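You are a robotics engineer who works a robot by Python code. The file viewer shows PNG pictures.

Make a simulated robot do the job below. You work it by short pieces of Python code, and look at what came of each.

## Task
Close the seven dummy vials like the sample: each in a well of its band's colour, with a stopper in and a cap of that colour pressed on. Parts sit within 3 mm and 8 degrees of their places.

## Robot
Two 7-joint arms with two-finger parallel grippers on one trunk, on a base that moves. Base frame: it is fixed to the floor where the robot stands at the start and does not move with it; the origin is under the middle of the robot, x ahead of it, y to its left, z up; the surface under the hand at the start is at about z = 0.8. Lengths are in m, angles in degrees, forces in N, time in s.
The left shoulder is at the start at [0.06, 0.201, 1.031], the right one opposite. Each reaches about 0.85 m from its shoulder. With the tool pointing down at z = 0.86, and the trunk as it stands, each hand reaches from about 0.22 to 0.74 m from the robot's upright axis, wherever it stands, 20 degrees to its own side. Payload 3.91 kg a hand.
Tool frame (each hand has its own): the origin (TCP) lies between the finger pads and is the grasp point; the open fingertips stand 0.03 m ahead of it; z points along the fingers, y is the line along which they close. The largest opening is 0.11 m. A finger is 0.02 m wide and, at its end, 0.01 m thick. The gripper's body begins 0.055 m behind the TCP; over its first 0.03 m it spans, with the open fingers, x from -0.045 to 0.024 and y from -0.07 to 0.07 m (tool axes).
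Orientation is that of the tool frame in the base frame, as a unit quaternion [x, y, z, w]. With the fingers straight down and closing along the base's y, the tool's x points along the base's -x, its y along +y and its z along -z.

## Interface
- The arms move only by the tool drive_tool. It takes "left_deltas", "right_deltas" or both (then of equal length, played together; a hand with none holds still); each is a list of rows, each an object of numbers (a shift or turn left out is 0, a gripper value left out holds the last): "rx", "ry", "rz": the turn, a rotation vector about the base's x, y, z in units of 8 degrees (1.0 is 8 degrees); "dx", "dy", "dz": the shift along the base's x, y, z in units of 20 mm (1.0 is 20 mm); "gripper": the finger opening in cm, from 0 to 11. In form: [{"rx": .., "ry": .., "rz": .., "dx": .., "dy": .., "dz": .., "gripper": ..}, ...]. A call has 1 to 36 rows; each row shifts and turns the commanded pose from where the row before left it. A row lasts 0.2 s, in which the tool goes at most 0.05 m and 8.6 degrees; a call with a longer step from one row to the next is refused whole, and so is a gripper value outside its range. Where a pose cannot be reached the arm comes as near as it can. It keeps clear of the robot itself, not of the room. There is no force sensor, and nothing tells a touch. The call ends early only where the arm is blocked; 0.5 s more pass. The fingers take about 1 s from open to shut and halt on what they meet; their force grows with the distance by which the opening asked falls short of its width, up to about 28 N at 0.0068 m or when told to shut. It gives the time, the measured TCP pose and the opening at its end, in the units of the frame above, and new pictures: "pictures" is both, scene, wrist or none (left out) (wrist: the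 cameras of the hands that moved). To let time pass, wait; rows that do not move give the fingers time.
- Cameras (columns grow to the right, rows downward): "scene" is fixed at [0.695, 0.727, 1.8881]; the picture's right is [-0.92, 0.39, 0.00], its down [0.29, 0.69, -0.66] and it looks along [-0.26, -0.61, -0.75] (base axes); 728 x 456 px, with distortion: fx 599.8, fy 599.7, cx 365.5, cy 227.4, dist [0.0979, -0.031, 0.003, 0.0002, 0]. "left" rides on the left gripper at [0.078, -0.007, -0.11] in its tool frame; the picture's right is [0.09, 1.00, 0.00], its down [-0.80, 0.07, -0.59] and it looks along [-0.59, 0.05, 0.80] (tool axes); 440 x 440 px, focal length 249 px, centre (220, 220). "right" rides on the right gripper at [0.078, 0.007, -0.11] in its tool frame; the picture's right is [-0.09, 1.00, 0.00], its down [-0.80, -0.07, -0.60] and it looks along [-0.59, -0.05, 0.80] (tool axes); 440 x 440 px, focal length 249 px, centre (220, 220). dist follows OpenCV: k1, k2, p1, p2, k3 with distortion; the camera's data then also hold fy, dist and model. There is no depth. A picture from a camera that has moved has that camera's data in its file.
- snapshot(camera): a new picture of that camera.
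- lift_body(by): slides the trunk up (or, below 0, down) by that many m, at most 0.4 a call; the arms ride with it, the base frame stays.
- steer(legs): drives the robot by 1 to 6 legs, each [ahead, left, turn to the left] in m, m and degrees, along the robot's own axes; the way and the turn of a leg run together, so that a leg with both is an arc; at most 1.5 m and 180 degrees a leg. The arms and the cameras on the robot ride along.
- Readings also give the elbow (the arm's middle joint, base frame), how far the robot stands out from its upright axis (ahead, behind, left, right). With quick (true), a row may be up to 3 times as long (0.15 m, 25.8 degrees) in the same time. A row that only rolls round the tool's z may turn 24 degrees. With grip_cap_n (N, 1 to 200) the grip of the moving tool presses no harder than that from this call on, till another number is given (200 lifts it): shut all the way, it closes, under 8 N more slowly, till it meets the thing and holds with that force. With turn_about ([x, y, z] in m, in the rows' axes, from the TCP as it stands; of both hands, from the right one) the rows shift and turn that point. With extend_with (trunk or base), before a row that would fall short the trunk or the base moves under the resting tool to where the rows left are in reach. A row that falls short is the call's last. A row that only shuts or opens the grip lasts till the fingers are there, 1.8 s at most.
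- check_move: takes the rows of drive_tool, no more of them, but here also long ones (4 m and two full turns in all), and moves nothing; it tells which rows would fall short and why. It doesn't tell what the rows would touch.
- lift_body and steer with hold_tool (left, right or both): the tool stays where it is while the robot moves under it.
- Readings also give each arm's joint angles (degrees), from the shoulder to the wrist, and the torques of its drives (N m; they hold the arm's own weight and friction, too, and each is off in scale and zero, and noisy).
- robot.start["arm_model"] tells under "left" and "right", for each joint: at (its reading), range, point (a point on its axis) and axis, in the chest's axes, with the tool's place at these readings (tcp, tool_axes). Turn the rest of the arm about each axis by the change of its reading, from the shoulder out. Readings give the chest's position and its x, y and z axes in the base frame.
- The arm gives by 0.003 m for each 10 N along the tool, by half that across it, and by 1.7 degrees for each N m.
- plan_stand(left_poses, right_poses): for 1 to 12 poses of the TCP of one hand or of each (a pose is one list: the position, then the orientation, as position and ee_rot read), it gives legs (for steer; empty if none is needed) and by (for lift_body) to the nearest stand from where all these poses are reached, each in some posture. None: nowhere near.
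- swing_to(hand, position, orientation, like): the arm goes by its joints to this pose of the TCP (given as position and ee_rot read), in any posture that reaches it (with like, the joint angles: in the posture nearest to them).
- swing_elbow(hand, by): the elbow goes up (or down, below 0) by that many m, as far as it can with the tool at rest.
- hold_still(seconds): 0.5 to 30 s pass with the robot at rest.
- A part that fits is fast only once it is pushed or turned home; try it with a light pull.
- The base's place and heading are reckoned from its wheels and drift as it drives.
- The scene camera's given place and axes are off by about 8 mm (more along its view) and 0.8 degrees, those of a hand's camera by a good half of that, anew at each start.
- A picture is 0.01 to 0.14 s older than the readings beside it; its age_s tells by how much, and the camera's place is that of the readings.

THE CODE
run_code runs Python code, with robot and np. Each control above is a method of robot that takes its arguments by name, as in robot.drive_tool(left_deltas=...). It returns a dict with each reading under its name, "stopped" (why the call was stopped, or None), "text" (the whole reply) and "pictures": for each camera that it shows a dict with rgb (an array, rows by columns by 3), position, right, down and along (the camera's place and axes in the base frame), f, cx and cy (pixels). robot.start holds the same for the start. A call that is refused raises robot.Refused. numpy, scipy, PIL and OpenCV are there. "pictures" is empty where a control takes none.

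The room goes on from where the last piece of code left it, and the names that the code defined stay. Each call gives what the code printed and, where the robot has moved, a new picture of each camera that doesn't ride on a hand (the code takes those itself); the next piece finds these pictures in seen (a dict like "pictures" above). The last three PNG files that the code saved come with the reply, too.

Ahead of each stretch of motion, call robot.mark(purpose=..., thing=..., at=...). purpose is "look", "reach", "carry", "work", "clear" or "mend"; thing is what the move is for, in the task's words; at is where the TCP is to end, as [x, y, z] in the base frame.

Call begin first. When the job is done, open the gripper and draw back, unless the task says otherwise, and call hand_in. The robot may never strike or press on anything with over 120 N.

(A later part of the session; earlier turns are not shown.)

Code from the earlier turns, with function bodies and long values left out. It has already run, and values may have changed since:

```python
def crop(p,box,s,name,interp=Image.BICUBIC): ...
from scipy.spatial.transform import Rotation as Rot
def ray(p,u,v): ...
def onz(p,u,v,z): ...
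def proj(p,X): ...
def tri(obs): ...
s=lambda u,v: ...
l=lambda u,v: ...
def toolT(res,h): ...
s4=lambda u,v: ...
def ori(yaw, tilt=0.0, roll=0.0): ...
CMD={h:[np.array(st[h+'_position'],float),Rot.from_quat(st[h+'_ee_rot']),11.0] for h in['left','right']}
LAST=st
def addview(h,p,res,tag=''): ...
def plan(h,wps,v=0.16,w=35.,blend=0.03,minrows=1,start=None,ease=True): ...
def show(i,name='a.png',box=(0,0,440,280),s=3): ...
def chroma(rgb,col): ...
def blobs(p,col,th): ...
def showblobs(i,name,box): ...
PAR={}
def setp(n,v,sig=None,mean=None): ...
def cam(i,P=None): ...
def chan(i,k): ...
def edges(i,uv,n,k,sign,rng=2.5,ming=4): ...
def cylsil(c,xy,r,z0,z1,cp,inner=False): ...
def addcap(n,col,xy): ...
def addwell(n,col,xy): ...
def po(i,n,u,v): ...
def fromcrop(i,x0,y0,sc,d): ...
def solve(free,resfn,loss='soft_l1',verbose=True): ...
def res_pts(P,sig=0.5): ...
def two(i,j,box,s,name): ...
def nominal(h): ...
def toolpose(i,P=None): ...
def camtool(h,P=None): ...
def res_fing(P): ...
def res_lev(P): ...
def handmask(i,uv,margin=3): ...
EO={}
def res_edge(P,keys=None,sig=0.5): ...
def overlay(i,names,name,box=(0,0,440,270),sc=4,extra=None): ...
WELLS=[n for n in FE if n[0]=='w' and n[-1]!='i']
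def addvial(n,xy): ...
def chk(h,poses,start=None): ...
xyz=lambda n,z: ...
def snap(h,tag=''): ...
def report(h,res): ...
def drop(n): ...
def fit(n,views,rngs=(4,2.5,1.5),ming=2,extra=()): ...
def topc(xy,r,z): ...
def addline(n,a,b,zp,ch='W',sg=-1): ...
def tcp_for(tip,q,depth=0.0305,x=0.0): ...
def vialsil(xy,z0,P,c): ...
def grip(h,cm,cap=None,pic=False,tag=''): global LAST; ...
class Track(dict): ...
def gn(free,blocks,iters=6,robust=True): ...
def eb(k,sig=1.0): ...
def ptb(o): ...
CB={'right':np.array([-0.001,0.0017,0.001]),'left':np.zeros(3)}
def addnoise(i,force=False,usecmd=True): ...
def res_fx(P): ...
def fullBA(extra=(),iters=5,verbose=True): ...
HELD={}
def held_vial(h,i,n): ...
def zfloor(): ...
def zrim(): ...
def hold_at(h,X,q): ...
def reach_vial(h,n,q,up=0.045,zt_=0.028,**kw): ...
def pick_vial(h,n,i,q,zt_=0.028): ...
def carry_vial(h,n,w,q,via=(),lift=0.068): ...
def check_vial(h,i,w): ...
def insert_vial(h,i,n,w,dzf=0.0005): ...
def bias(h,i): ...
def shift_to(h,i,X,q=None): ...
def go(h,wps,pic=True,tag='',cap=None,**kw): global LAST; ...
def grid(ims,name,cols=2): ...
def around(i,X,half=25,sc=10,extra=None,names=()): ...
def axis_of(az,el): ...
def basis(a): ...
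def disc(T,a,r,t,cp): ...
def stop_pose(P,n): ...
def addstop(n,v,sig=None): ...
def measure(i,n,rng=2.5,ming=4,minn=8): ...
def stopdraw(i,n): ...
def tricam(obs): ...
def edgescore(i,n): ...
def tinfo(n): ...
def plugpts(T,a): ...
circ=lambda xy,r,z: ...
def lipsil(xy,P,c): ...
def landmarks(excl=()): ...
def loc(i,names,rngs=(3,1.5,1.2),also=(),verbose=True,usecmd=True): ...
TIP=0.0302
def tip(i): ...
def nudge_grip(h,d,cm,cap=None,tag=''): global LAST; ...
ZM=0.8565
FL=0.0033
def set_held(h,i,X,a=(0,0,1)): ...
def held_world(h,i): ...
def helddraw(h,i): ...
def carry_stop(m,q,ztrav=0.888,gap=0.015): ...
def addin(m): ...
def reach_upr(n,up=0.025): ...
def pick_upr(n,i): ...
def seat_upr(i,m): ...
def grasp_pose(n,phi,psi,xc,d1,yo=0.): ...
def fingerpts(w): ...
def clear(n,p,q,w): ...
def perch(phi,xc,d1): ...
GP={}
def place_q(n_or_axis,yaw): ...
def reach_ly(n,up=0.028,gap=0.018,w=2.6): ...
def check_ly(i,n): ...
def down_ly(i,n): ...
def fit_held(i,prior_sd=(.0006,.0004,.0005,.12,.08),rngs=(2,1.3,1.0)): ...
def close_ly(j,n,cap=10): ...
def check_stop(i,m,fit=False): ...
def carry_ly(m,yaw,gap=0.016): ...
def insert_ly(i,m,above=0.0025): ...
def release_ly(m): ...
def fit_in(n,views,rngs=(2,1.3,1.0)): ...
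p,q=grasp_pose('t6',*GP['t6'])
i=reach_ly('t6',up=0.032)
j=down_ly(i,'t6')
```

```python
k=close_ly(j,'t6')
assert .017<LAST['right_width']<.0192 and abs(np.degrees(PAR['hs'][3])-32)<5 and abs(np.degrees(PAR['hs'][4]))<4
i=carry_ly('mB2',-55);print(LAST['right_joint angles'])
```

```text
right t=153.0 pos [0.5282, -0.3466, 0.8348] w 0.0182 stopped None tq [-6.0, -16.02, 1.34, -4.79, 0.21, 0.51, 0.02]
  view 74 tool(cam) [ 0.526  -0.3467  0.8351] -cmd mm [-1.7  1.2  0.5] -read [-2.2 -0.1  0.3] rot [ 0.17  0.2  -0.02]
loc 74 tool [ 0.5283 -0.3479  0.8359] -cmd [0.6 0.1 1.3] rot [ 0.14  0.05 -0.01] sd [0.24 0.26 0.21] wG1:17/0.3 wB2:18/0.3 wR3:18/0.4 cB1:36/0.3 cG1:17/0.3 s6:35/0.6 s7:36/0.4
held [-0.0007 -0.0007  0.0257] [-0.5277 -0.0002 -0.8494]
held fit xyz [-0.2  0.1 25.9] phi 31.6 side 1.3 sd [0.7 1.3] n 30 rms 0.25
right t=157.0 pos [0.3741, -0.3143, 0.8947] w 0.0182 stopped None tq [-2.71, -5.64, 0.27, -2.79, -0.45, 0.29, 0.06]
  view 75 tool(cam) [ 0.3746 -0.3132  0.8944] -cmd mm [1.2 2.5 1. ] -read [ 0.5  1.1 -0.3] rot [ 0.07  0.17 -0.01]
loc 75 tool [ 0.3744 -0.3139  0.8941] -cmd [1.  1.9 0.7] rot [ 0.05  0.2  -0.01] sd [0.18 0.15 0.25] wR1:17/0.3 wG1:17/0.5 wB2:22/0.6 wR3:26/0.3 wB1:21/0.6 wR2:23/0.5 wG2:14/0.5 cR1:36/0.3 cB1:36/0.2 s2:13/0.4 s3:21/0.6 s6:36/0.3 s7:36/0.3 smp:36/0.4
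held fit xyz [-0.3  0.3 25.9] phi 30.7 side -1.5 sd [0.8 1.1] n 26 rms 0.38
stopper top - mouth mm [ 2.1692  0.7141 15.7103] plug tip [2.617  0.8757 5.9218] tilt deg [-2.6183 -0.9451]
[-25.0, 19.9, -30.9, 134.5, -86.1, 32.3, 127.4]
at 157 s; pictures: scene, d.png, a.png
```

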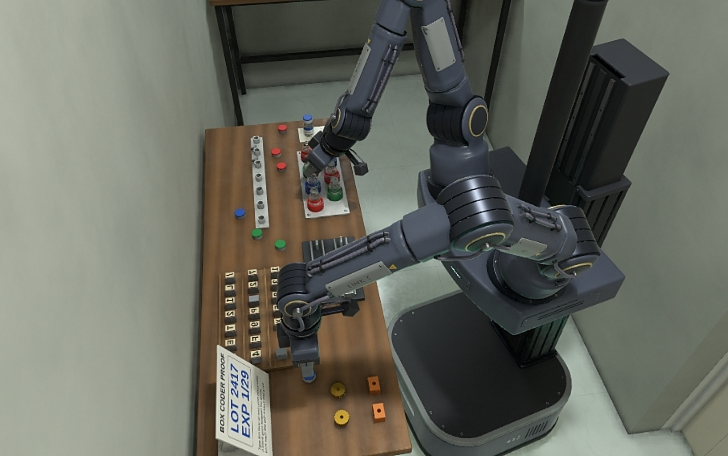

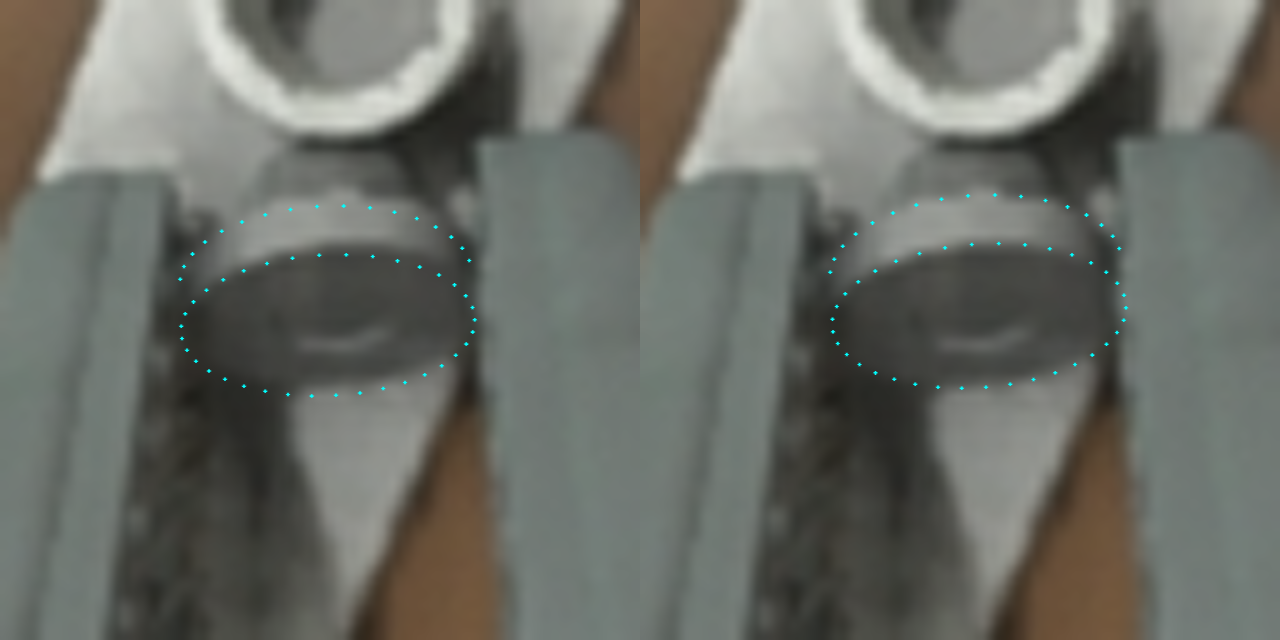

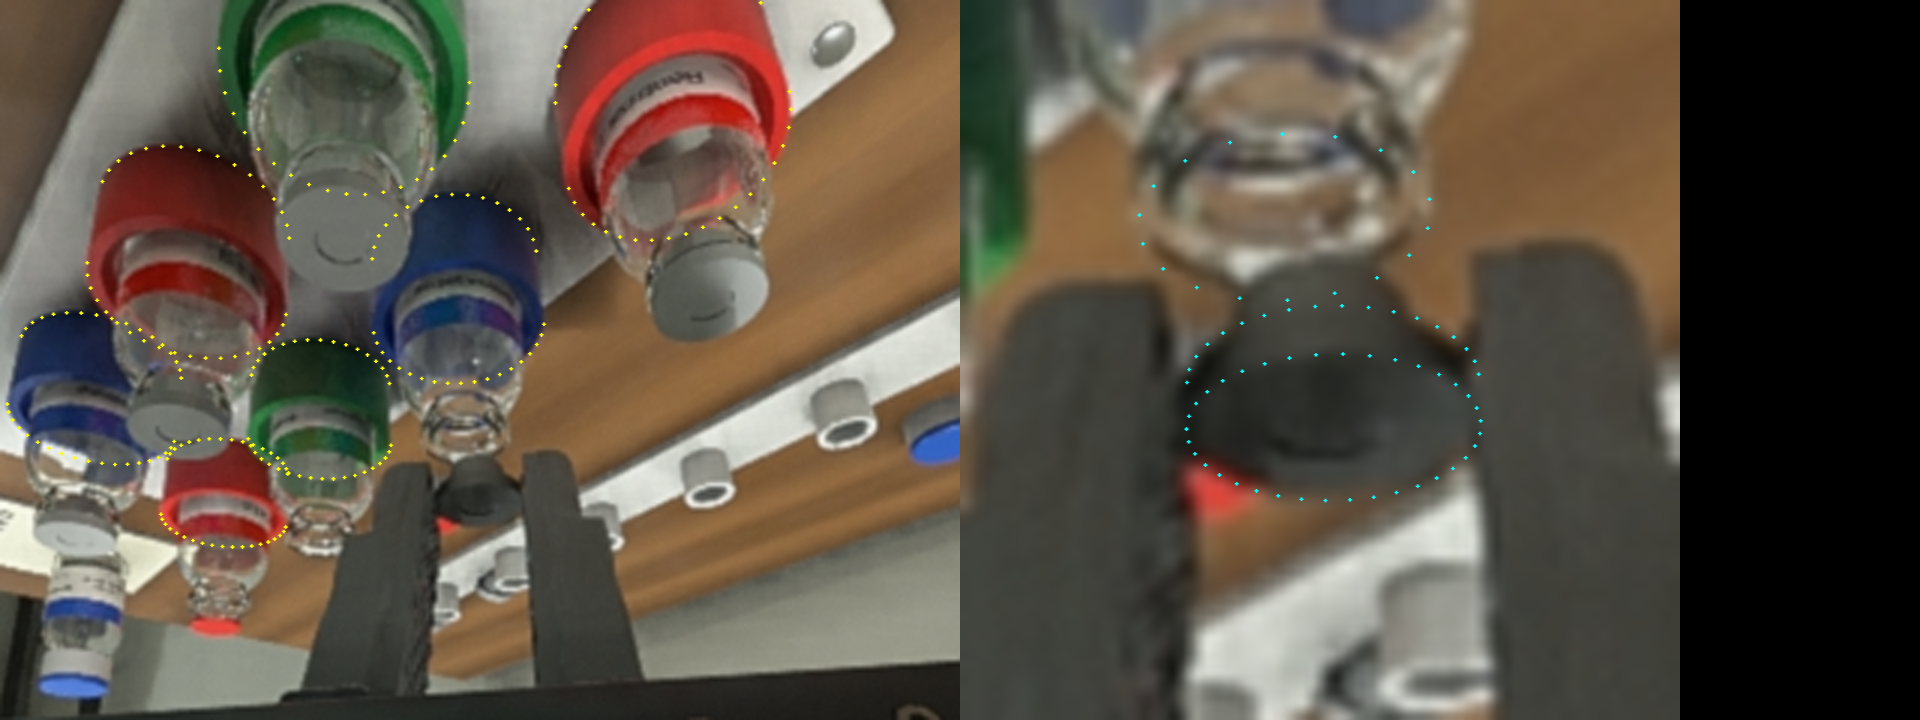

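```python
def flat():
    HELD['right'][1]=0.0001;a=HELD['righta'].copy();a[1]=0;HELD['righta']=a/np.linalg.norm(a)
def align_ly(i,m,gap=0.012):
    flat();T,a=held_world('right',i)
    if np.linalg.norm(T[:2]-PAR[m])>0.0015:
        i=go('right',[(shift_to('right',i,xyz(m,ZM+gap)),)],v=.01,tag='hover2 '+m);check_stop(i,m);T,a=held_world('right',i)
    assert np.linalg.norm(T[:2]-PAR[m])<0.0016
    return i
i=align_ly(i,'mB2')
j=insert_ly(i,'mB2',above=0.003)
```

```text
right t=158.1 pos [0.371, -0.3144, 0.8917] w 0.0182 stopped None tq [-2.82, -5.45, 0.21, -2.75, -0.46, 0.39, 0.08]
  view 76 tool(cam) [ 0.3718 -0.3147  0.891 ] -cmd mm [0.4 1.6 1.6] -read [ 0.8 -0.3 -0.7] rot [ 0.06  0.1  -0.09]
loc 76 tool [ 0.3718 -0.3144  0.8906] -cmd [0.3 2.  1.2] rot [ 0.04  0.13 -0.05] sd [0.17 0.15 0.24] wR1:15/0.5 wG1:19/0.5 wB2:24/0.7 wR3:25/0.3 wB1:21/0.6 wR2:23/0.4 wG2:16/0.3 cR1:33/0.5 cB1:36/0.2 s2:18/0.3 s3:16/0.6 s6:36/0.4 s7:36/0.3 smp:26/0.3
stopper top - mouth mm [-0.6661  0.0428 12.2198] plug tip [-0.4196  0.0525  2.4229] tilt deg [-1.4408 -0.0568]
right t=159.4 pos [0.3715, -0.3144, 0.8861] w 0.0182 stopped None tq [-1.72, -4.26, -0.23, -1.4, -0.12, 0.01, 0.05]
  view 77 tool(cam) [ 0.3702 -0.316   0.8876] -cmd mm [-2.   0.4  3.9] -read [-1.3 -1.6  1.5] rot [-0.03  0.03 -0.06]
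loc 77 tool [ 0.3714 -0.3143  0.8861] -cmd [-0.7  2.1  2.4] rot [-0.06  0.11 -0.03] sd [0.17 0.16 0.24] wR1:15/0.5 wG1:22/0.6 wB2:25/0.6 wR3:25/0.2 wB1:19/0.7 wR2:25/0.5 wG2:18/0.5 cR1:31/0.6 cR3:13/0.6 cB1:36/0.2 s2:20/0.4 s3:16/0.6 s6:36/0.4 s7:36/0.3 smp:14/0.2
held fit xyz [-0.2  0.  25.9] phi 32.1 side 0.7 sd [0.7 1.2] n 27 rms 0.28
stopper top - mouth mm [-1.0881  0.042   7.6616] plug tip [-1.0719  0.1522 -2.1378] tilt deg [-0.0947 -0.6446]
at 159 s; pictures: scene, a.png
```

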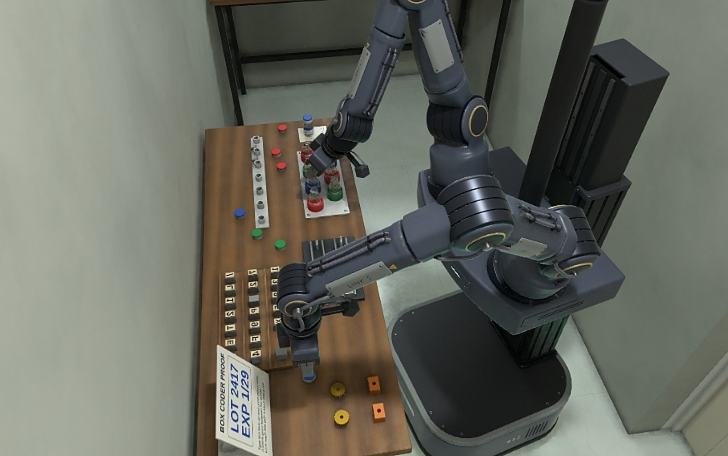

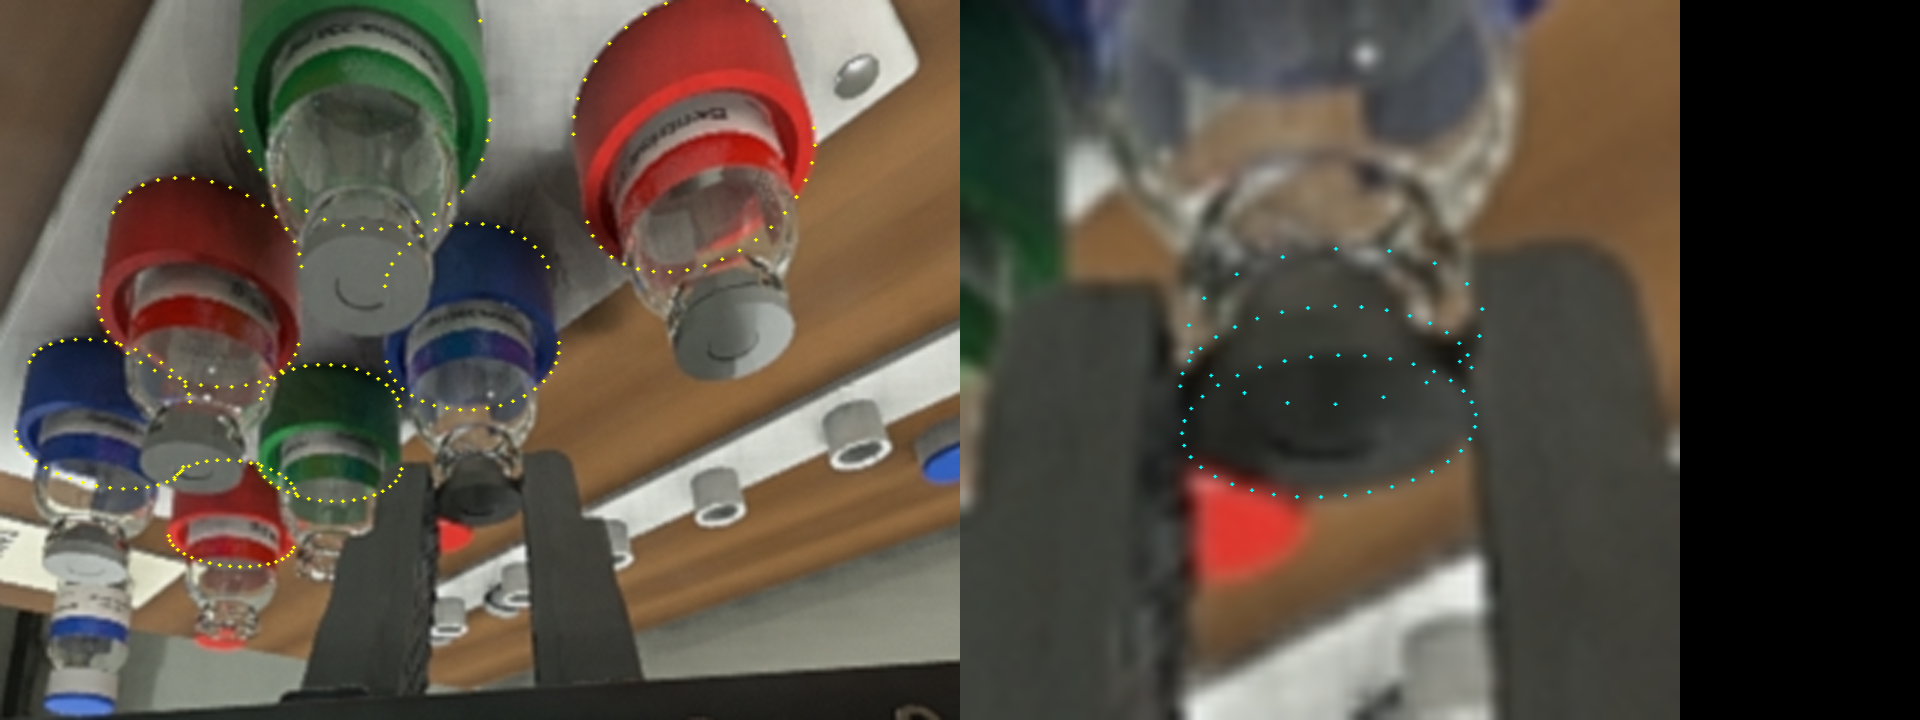

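```python
k=release_ly('mB2');fit_in('iB2',[k])
assert PAR['iB2'][2]<0.8605 and np.abs(PAR['iB2'][3:]).max()<0.08
GP['t3']=(30,-3,-.0015,.003)
p,q=grasp_pose('t3',*GP['t3']);print(clear('t3',p,q,.026))
i=reach_ly('t3',up=0.032);print(LAST['right_joint angles'])
```

```text
right t=160.2 pos [0.3716, -0.3145, 0.8848] w 0.0263 stopped None tq [-3.38, -5.6, 0.45, -2.46, -0.4, 0.53, 0.07]
  view 78 tool(cam) [ 0.3701 -0.3152  0.8858] -cmd mm [-2.   1.2  2.1] -read [-1.5 -0.7  1. ] rot [-0.1   0.06 -0.13]
loc 78 tool [ 0.3709 -0.3149  0.8842] -cmd [-1.2  1.5  0.5] rot [-0.06  0.16 -0.05] sd [0.16 0.16 0.23] wR1:11/0.6 wG1:20/0.5 wB2:23/0.5 wR3:26/0.3 wB1:16/0.5 wR2:27/0.4 wG2:17/0.4 cR1:28/0.4 cR3:21/0.2 cB1:36/0.2 s2:34/0.6 s3:36/0.6 s6:36/0.4 s7:36/0.4 smp:9/0.2
iB2 xy-well [-0.3 -0.3] z 0.8592 tilt [ 0.6 -0.4] sd [0.46 0.72 0.5 ] [1.  0.9] 1
{'own': np.float64(0.002597453227740543), 'prev': np.float64(0.003711956290750998), 'floor': np.float64(0.0020274074979109787), 'wall': np.float64(0.026314179557306305)}
right t=164.4 pos [0.491, -0.4941, 0.8555] w 0.0263 stopped None tq [-5.86, -17.99, 0.5, -5.34, 0.19, 0.58, 0.06]
  view 79 tool(cam) [ 0.4918 -0.4944  0.8544] -cmd mm [0.  1.9 1.2] -read [ 0.8 -0.3 -1.1] rot [-0.03 -0.02  0.1 ]
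loc 79 tool [ 0.4922 -0.496   0.8543] -cmd [0.5 0.3 1.2] rot [-0.01 -0.03  0.11] sd [0.27 0.31 0.34] wR1:27/0.4 wG1:21/0.4 wB1:13/0.4 cR2:36/0.2 cR3:36/0.2 s2:8/0.5 s3:36/0.3
tool - grasp mm [ 1.4523 -0.9857 18.1692] clear {'own': 14.4, 'prev': 10.8, 'floor': 20.2, 'wall': 24.6}
[33.3, 53.5, -11.2, 48.6, 8.6, 87.6, 38.8]
at 164 s; pictures: scene, d.png, a.png
```

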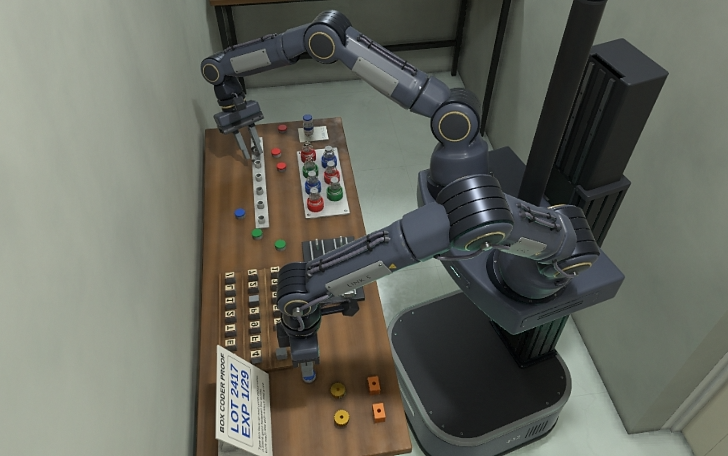

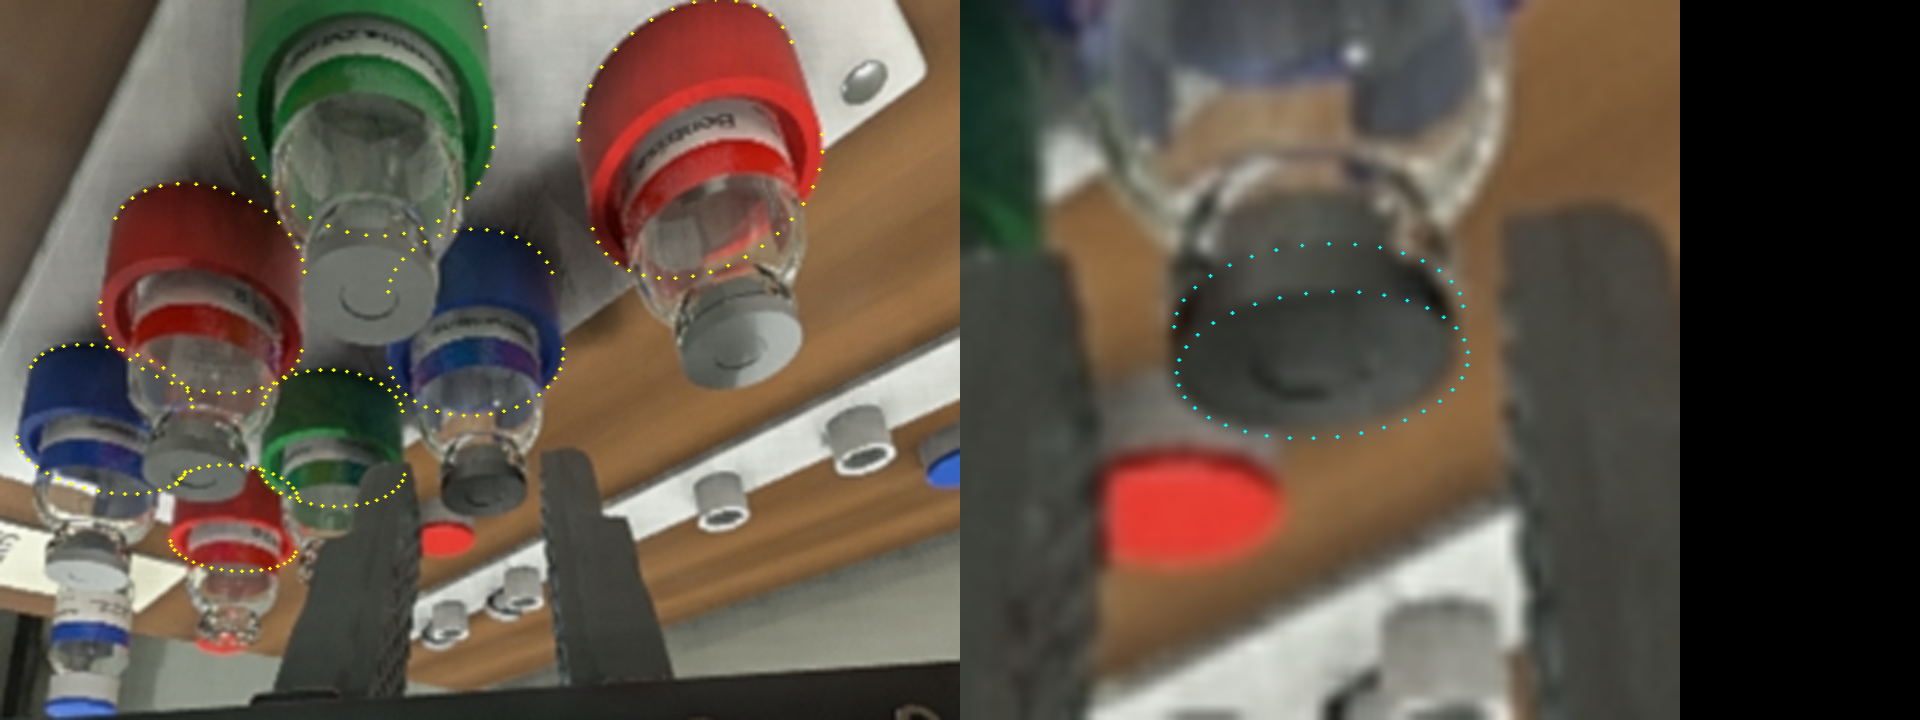

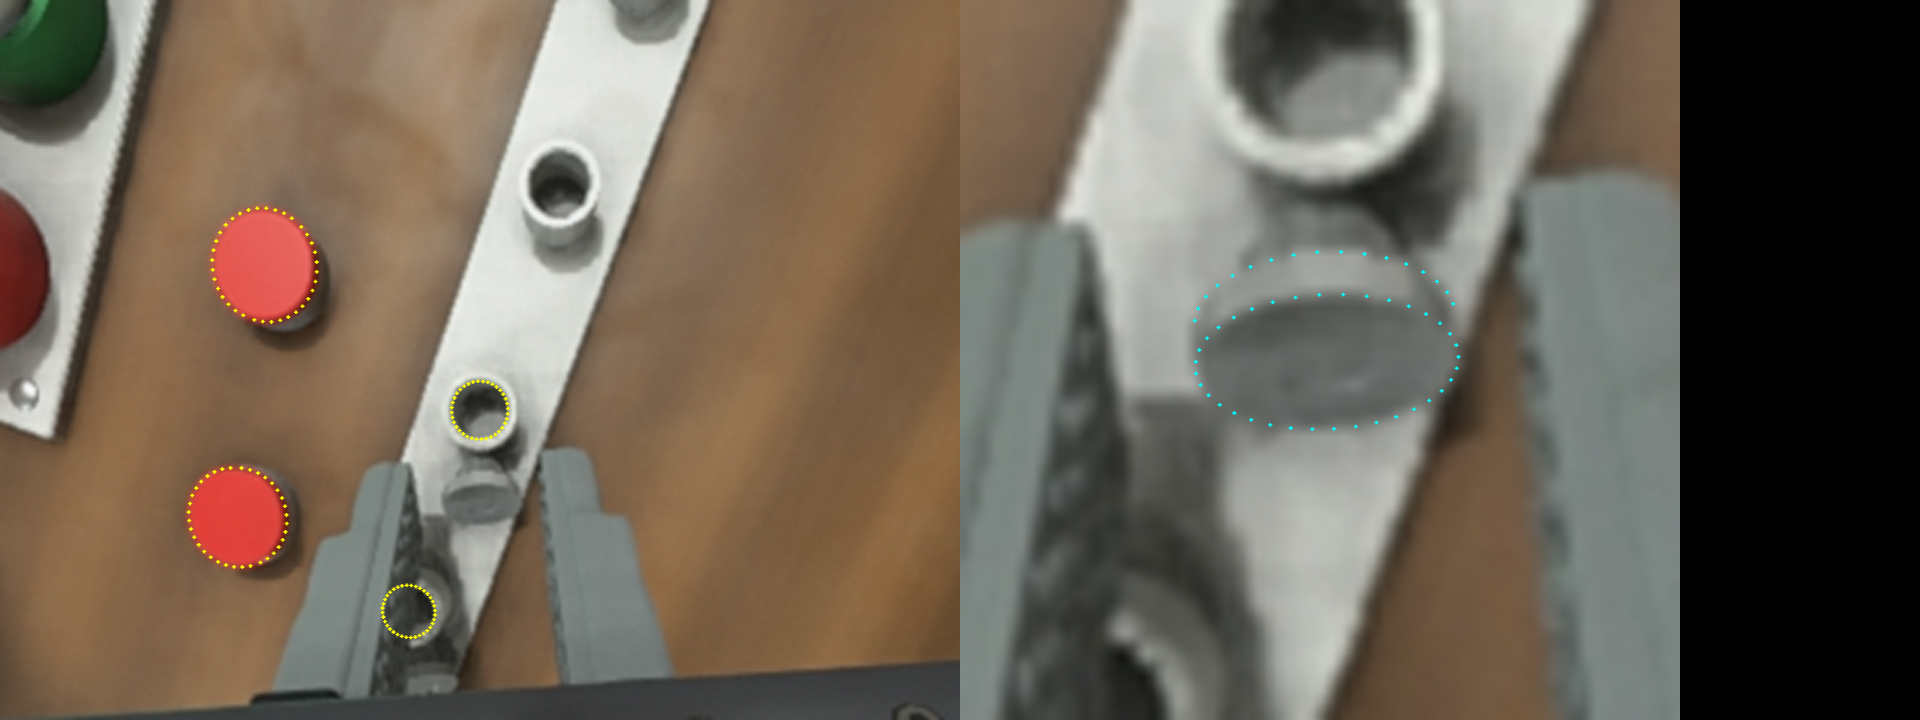

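```python
j=down_ly(i,'t3')
k=close_ly(j,'t3')
assert .017<LAST['right_width']<.0192 and abs(np.degrees(PAR['hs'][3])-30)<5 and abs(np.degrees(PAR['hs'][4]))<4
flat();CB['right']=np.array([0.0,0.0016,0.001])
i=carry_ly('mG1',-55);print(LAST['right_joint angles'])
```

```text
right t=165.9 pos [0.4905, -0.4916, 0.8379] w 0.0263 stopped None tq [-6.03, -18.27, 0.46, -4.79, 0.18, 0.42, 0.01]
  view 80 tool(cam) [ 0.491  -0.4918  0.8367] -cmd mm [0.7 3.5 1.6] -read [ 0.5 -0.2 -1.2] rot [0.08 0.08 0.13]
loc 80 tool [ 0.4914 -0.4934  0.8368] -cmd [1.1 2.  1.6] rot [0.05 0.02 0.12] sd [0.27 0.28 0.33] wR1:19/0.2 wG1:15/0.5 cR2:36/0.2 cR3:36/0.2 s3:36/0.5
tool - grasp mm [0.6065 1.6549 0.6117] clear {'own': 2.1, 'prev': 5.3, 'floor': 2.7, 'wall': 25.8}
C in tool: xc -3.2 y -0.9 d1 3.1
right t=167.5 pos [0.4892, -0.4928, 0.8357] w 0.0181 stopped None tq [-5.83, -17.89, 0.6, -4.99, 0.23, 0.41, 0.01]
  view 81 tool(cam) [ 0.4896 -0.4933  0.8355] -cmd mm [-0.2  3.3  0.8] -read [ 0.4 -0.5 -0.2] rot [ 0.03 -0.16  0.14]
loc 81 tool [ 0.4907 -0.4951  0.8353] -cmd [0.8 1.4 0.6] rot [-0.   -0.13  0.1 ] sd [0.27 0.28 0.32] wR1:18/0.2 wG1:11/0.4 cR2:36/0.1 cR3:36/0.2 s3:36/0.4
held [-0.0019  0.0001  0.0251] [-0.5005 -0.0002 -0.8658]
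held fit xyz [-2.4  0.1 24.9] phi 28.7 side 0.5 sd [0.7 1.3] n 30 rms 0.19
right t=171.6 pos [0.3597, -0.3708, 0.8931] w 0.0181 stopped None tq [-2.8, -5.57, 0.43, -3.2, -0.28, 0.33, -0.02]
  view 82 tool(cam) [ 0.3605 -0.3716  0.8922] -cmd mm [ 1.3  2.8 -0. ] -read [ 0.8 -0.8 -0.9] rot [ 0.06 -0.12  0.05]
loc 82 tool [ 0.3595 -0.3709  0.8918] -cmd [ 0.3  3.4 -0.4] rot [0.11 0.   0.04] sd [0.21 0.18 0.28] wR1:21/0.4 wG1:18/0.4 wB2:26/0.4 wB1:25/0.5 wR2:16/0.4 cR1:22/0.3 cR2:20/0.5 s6:36/0.3 smp:36/0.4
held fit xyz [-2.3  0.1 25. ] phi 30.0 side 0.8 sd [0.7 1.2] n 30 rms 0.26
stopper top - mouth mm [ 0.2138  1.8917 14.4421] plug tip [-0.0172  2.0146  4.6456] tilt deg [ 1.3506 -0.7184]
[-18.1, 15.9, -37.7, 133.1, -85.0, 25.2, 113.2]
at 172 s; pictures: scene, d.png, a.png
```

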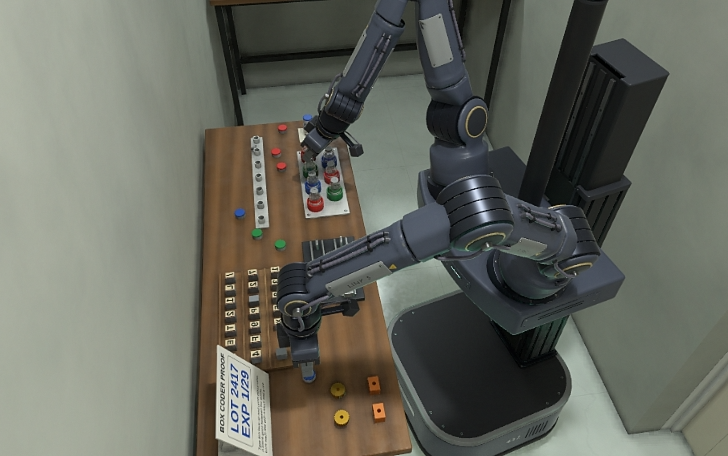

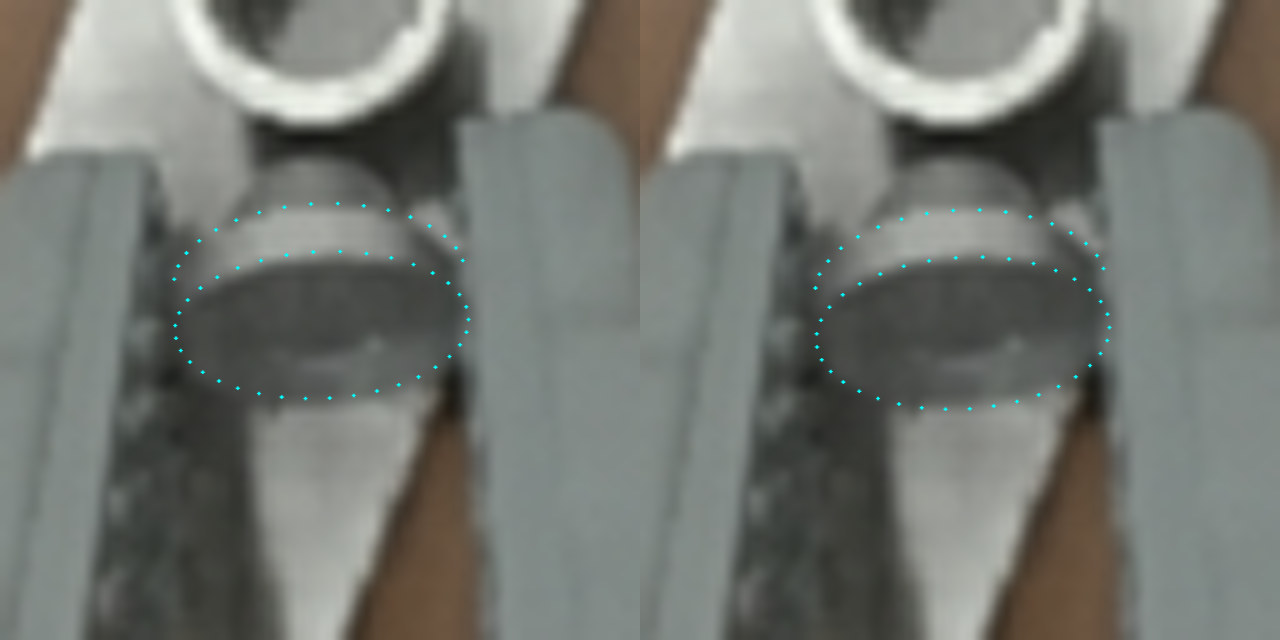

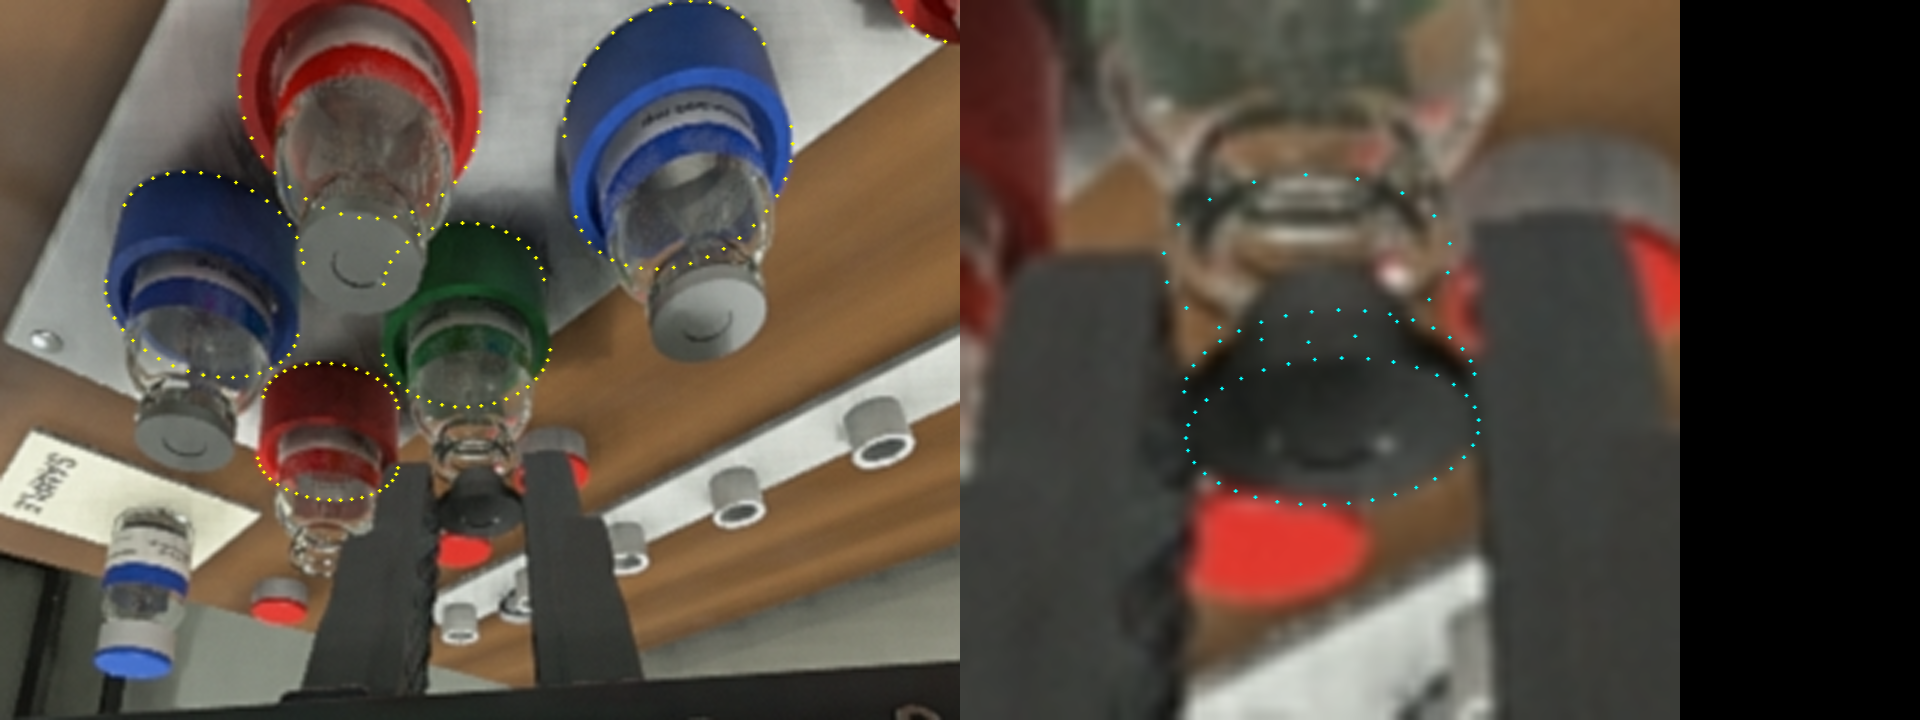

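```python
i=align_ly(i,'mG1')
j=insert_ly(i,'mG1',above=0.003)
T,a=held_world('right',j);assert T[2]-ZM<0.0088 and np.linalg.norm(T[:2]-PAR['mG1'])<0.0016
k=release_ly('mG1');fit_in('iG1',[k])
def grasp_pose(n,phi,psi,xc,d1,dl=0.,yo=0.):
    T,a=stop_pose(PAR,n);C=T-a*FL/2
    a=Rot.from_euler('z',-dl,degrees=True).apply(a)
    A=np.r_[a[:2],0]/np.linalg.norm(a[:2]);el=np.degrees(np.arcsin(a[2]))
    q=ori(np.degrees(np.arctan2(A[1],A[0])),-(90-el-phi))
    q=Rot.from_rotvec(a*np.radians(psi))*q
    return C-q.apply([xc,yo,TIP-d1]),q
RS=0.0088
for dl in(0,3,6):
    for phi in(32,35,38,41):
        out=[]
        for psi in(-16,-13,-10,-7,-4,0):
            for xc in np.arange(-.002,.0031,.0005):
                p,q=grasp_pose('t2',phi,psi,xc,.003,dl);r=clear('t2',p,q,.025)
                if r['wall']>.012: out.append((min(r['own'],r['prev'],r['floor']+.0007),phi,psi,xc,perch(phi,xc,.003),r))
        o=max(out,key=lambda o:o[0]-abs(o[2])*2e-5);p,q=grasp_pose('t2',o[1],o[2],o[3],.003,dl)
        print(dl,'phi',o[1],'psi',o[2],'xc %.1f perch %.1f'%(o[3]*1e3,o[4]*1e3),{k_:round(float(v)*1e3,1) for k_,v in o[5].items()},chk('right',[(CMD['right'][0]+[0,0,.03],CMD['right'][1]),(p+[0,0,.065],q),(p,q)])[:70])
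```

```text
right t=173.4 pos [0.3594, -0.3731, 0.8896] w 0.0181 stopped None tq [-3.19, -4.87, 0.63, -2.95, -0.43, 0.38, 0.06]
  view 83 tool(cam) [ 0.3583 -0.3757  0.8901] -cmd mm [-0.6  0.5  1.7] -read [-1.1 -2.6  0.5] rot [ 0.03 -0.01  0.02]
loc 83 tool [ 0.3591 -0.3742  0.8892] -cmd [0.1 2.  0.9] rot [ 0.07 -0.01  0.04] sd [0.2  0.18 0.27] wR1:23/0.5 wG1:19/0.3 wB2:28/0.4 wB1:24/0.5 wR2:14/0.4 cR1:21/0.3 cR2:22/0.4 cR3:10/0.2 s6:36/0.3 smp:36/0.5
stopper top - mouth mm [-0.1118 -1.443  11.918 ] plug tip [-0.2347 -1.2529  2.1206] tilt deg [ 0.7187 -1.1116]
right t=174.8 pos [0.3582, -0.3721, 0.8868] w 0.0182 stopped None tq [-2.74, -4.18, 0.41, -1.8, -0.21, 0.13, 0.06]
  view 84 tool(cam) [ 0.3586 -0.3728  0.885 ] -cmd mm [-0.5  2.   2.4] -read [ 0.4 -0.7 -1.8] rot [-0.08 -0.14 -0.06]
loc 84 tool [ 0.3591 -0.3725  0.885 ] -cmd [0.  2.3 2.4] rot [-0.   -0.11 -0.  ] sd [0.2  0.17 0.26] wR1:22/0.5 wG1:19/0.5 wB2:26/0.3 wB1:26/0.5 wR2:19/0.4 cR1:19/0.2 cR2:22/0.2 s6:36/0.3 smp:36/0.5
held fit xyz [-2.3  0.1 25. ] phi 29.4 side 0.3 sd [0.7 1.1] n 30 rms 0.25
stopper top - mouth mm [-0.1134  0.187   7.7407] plug tip [-0.2102  0.2502 -2.0587] tilt deg [ 0.5658 -0.3694]
right t=175.5 pos [0.3591, -0.3709, 0.886] w 0.026 stopped None tq [-2.16, -4.95, 0.28, -2.87, -0.4, 0.19, 0.08]
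  view 85 tool(cam) [ 0.3584 -0.372   0.8844] -cmd mm [-0.7  2.8  1.8] -read [-0.7 -1.1 -1.6] rot [-0.09 -0.13 -0.06]
loc 85 tool [ 0.3588 -0.3729  0.8834] -cmd [-0.3  1.9  0.8] rot [-0.01 -0.   -0.07] sd [0.19 0.17 0.26] wR1:21/0.5 wG1:18/0.6 wB2:25/0.4 wB1:28/0.6 wR2:18/0.4 cR1:8/0.3 cR2:34/0.2 s2:18/0.5 s6:36/0.3 smp:36/0.5
iG1 xy-well [ 0.6 -0.7] z 0.8594 tilt [ 0.2 -0.5] sd [0.44 0.72 0.54] [1.5 0.9] 1
0 phi 32 psi 0 xc -1.0 perch 3.1 {'own': -0.1, 'prev': -0.5, 'floor': 2.4, 'wall': 15.2} every row is in reach
0 phi 35 psi -4 xc -0.5 perch 3.4 {'own': 0.7, 'prev': 0.3, 'floor': 3.2, 'wall': 14.9} every row is in reach
0 phi 38 psi -7 xc -0.5 perch 3.8 {'own': 1.1, 'prev': 1.3, 'floor': 3.3, 'wall': 15.9} every row is in reach
0 phi 41 psi -10 xc 0.0 perch 4.2 {'own': 1.8, 'prev': 2.1, 'floor': 3.3, 'wall': 15.8} every row is in reach
3 phi 32 psi -4 xc -1.0 perch 3.1 {'own': 1.1, 'prev': 1.0, 'floor': 3.0, 'wall': 12.0} every row is in reach
3 phi 35 psi -7 xc -0.5 perch 3.4 {'own': 1.8, 'prev': 1.9, 'floor': 2.9, 'wall': 12.2} every row is in reach
3 phi 38 psi -7 xc 0.0 perch 3.8 {'own': 2.2, 'prev': 1.8, 'floor': 3.3, 'wall': 18.0} every row is in reach
3 phi 41 psi -10 xc 0.5 perch 4.2 {'own': 2.9, 'prev': 2.6, 'floor': 3.3, 'wall': 17.2} every row is in reach
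6 phi 32 psi -4 xc -1.0 perch 3.1 {'own': 1.8, 'prev': 2.0, 'floor': 3.0, 'wall': 15.7} every row is in reach
6 phi 35 psi -7 xc -0.5 perch 3.4 {'own': 2.5, 'prev': 2.7, 'floor': 2.9, 'wall': 15.3} every row is in reach
6 phi 38 psi -10 xc 0.0 perch 3.8 {'own': 3.2, 'prev': 3.6, 'floor': 2.8, 'wall': 14.1} every row is in reach
6 phi 41 psi -10 xc 0.5 perch 4.2 {'own': 3.5, 'prev': 3.5, 'floor': 3.2, 'wall': 19.0} every row is in reach
at 176 s; pictures: scene, a.png, d.png
```

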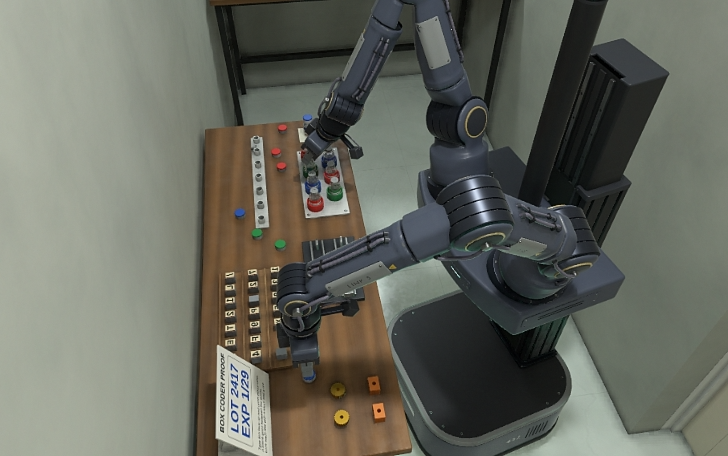

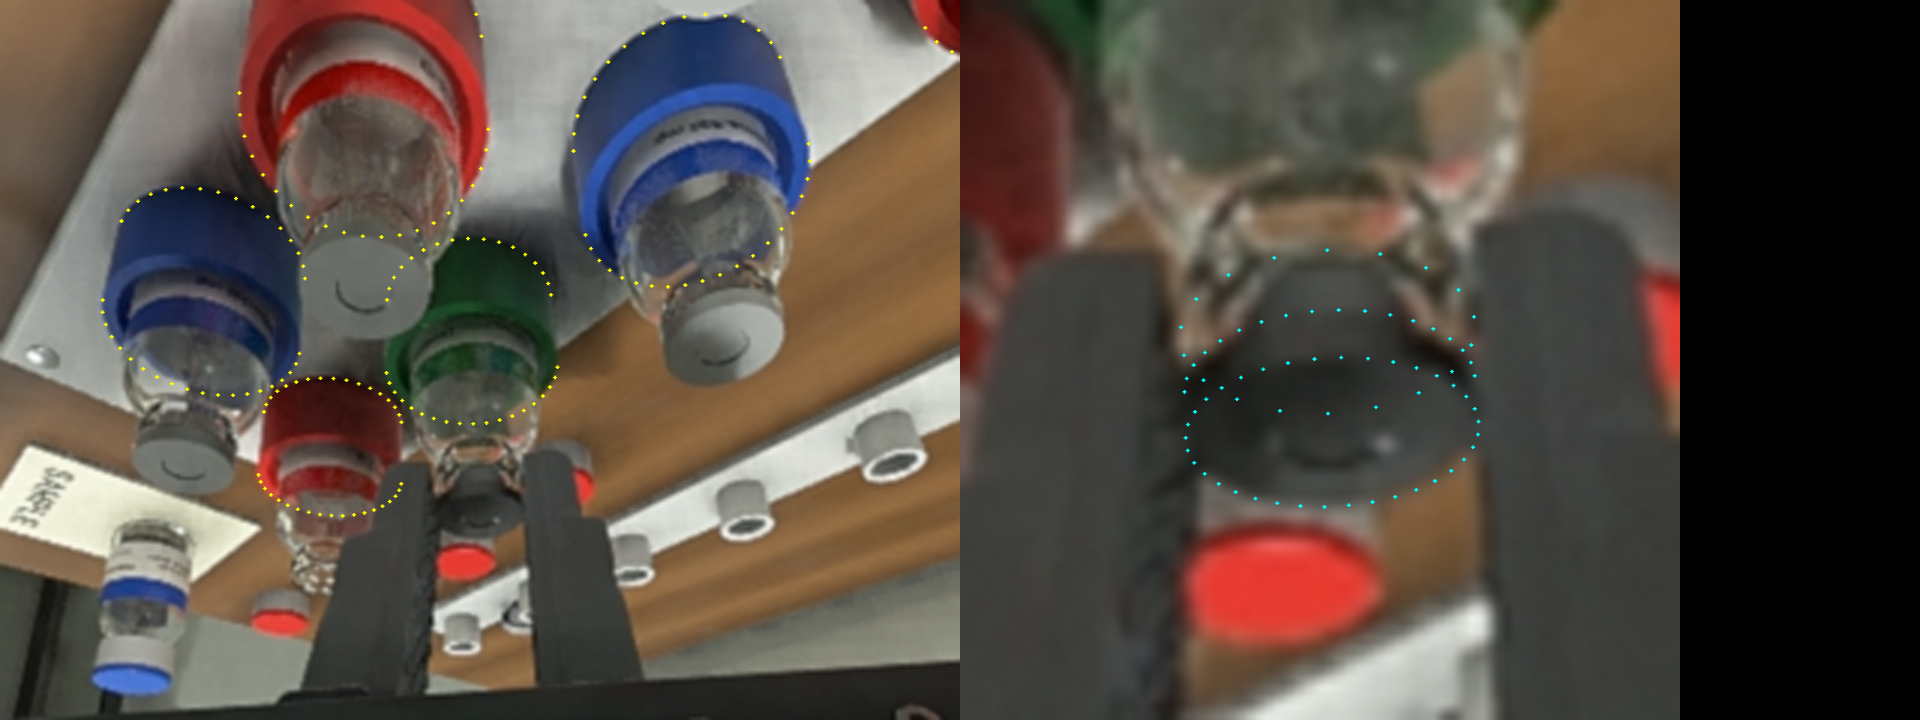

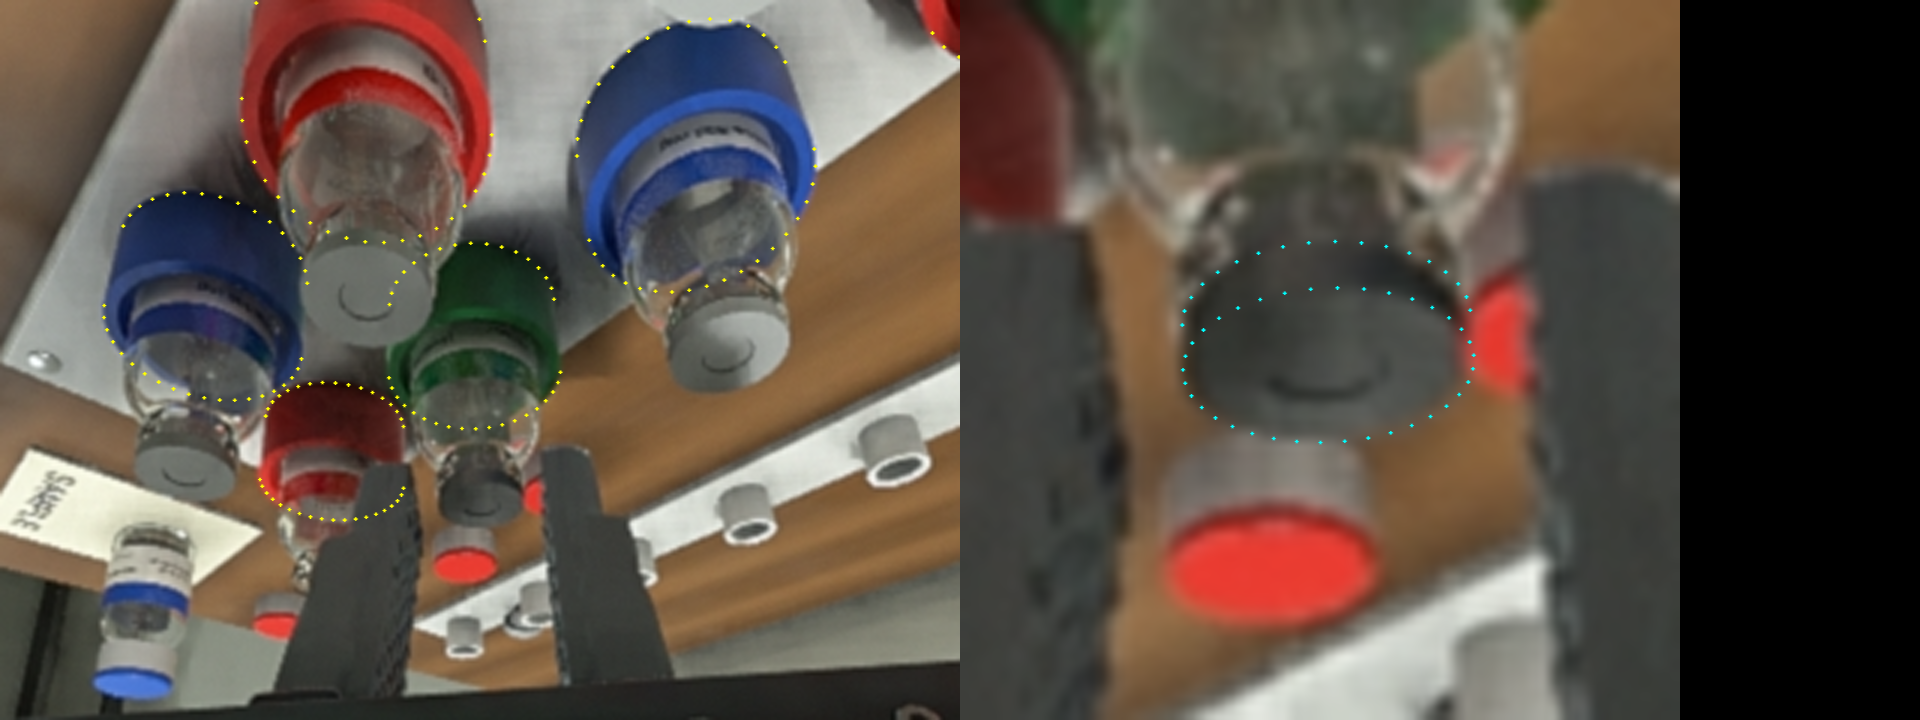

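```python
GP['t2']=(36,-7,-.0003,.003,4.5)
p,q=grasp_pose('t2',*GP['t2']);print(clear('t2',p,q,.026))
CB['right']=np.array([0.0005,0.0012,0.0012])
i=reach_ly('t2',up=0.032,gap=0.016);print(LAST['right_joint angles'])
```

```text
{'own': np.float64(0.0023054063922297915), 'prev': np.float64(0.002286120819043775), 'floor': np.float64(0.0030389852743126656), 'wall': np.float64(0.015547503364885973)}
right t=179.0 pos [0.4796, -0.5394, 0.8531] w 0.026 stopped None tq [-5.67, -18.64, -0.08, -5.29, 0.0, 0.45, 0.04]
  view 86 tool(cam) [ 0.4791 -0.5414  0.8529] -cmd mm [-3.  -0.1  1.3] -read [-0.5 -2.  -0.2] rot [ 0.03 -0.03 -0.03]
loc 86 tool [ 0.4807 -0.5406  0.8528] -cmd [-1.5  0.7  1.2] rot [ 0.02 -0.03 -0.04] sd [0.28 0.28 0.26] wR1:14/0.3 cR1:36/0.2 cR2:36/0.1 cR3:21/0.2 s2:36/0.4 s3:36/0.4
tool - grasp mm [-1.984  -0.4541 15.9879] clear {'own': 9.5, 'prev': 8.4, 'floor': 17.8, 'wall': 17.5}
[33.2, 55.7, -15.6, 42.6, 3.2, 89.2, 31.3]
at 179 s; pictures: scene, a.png
```

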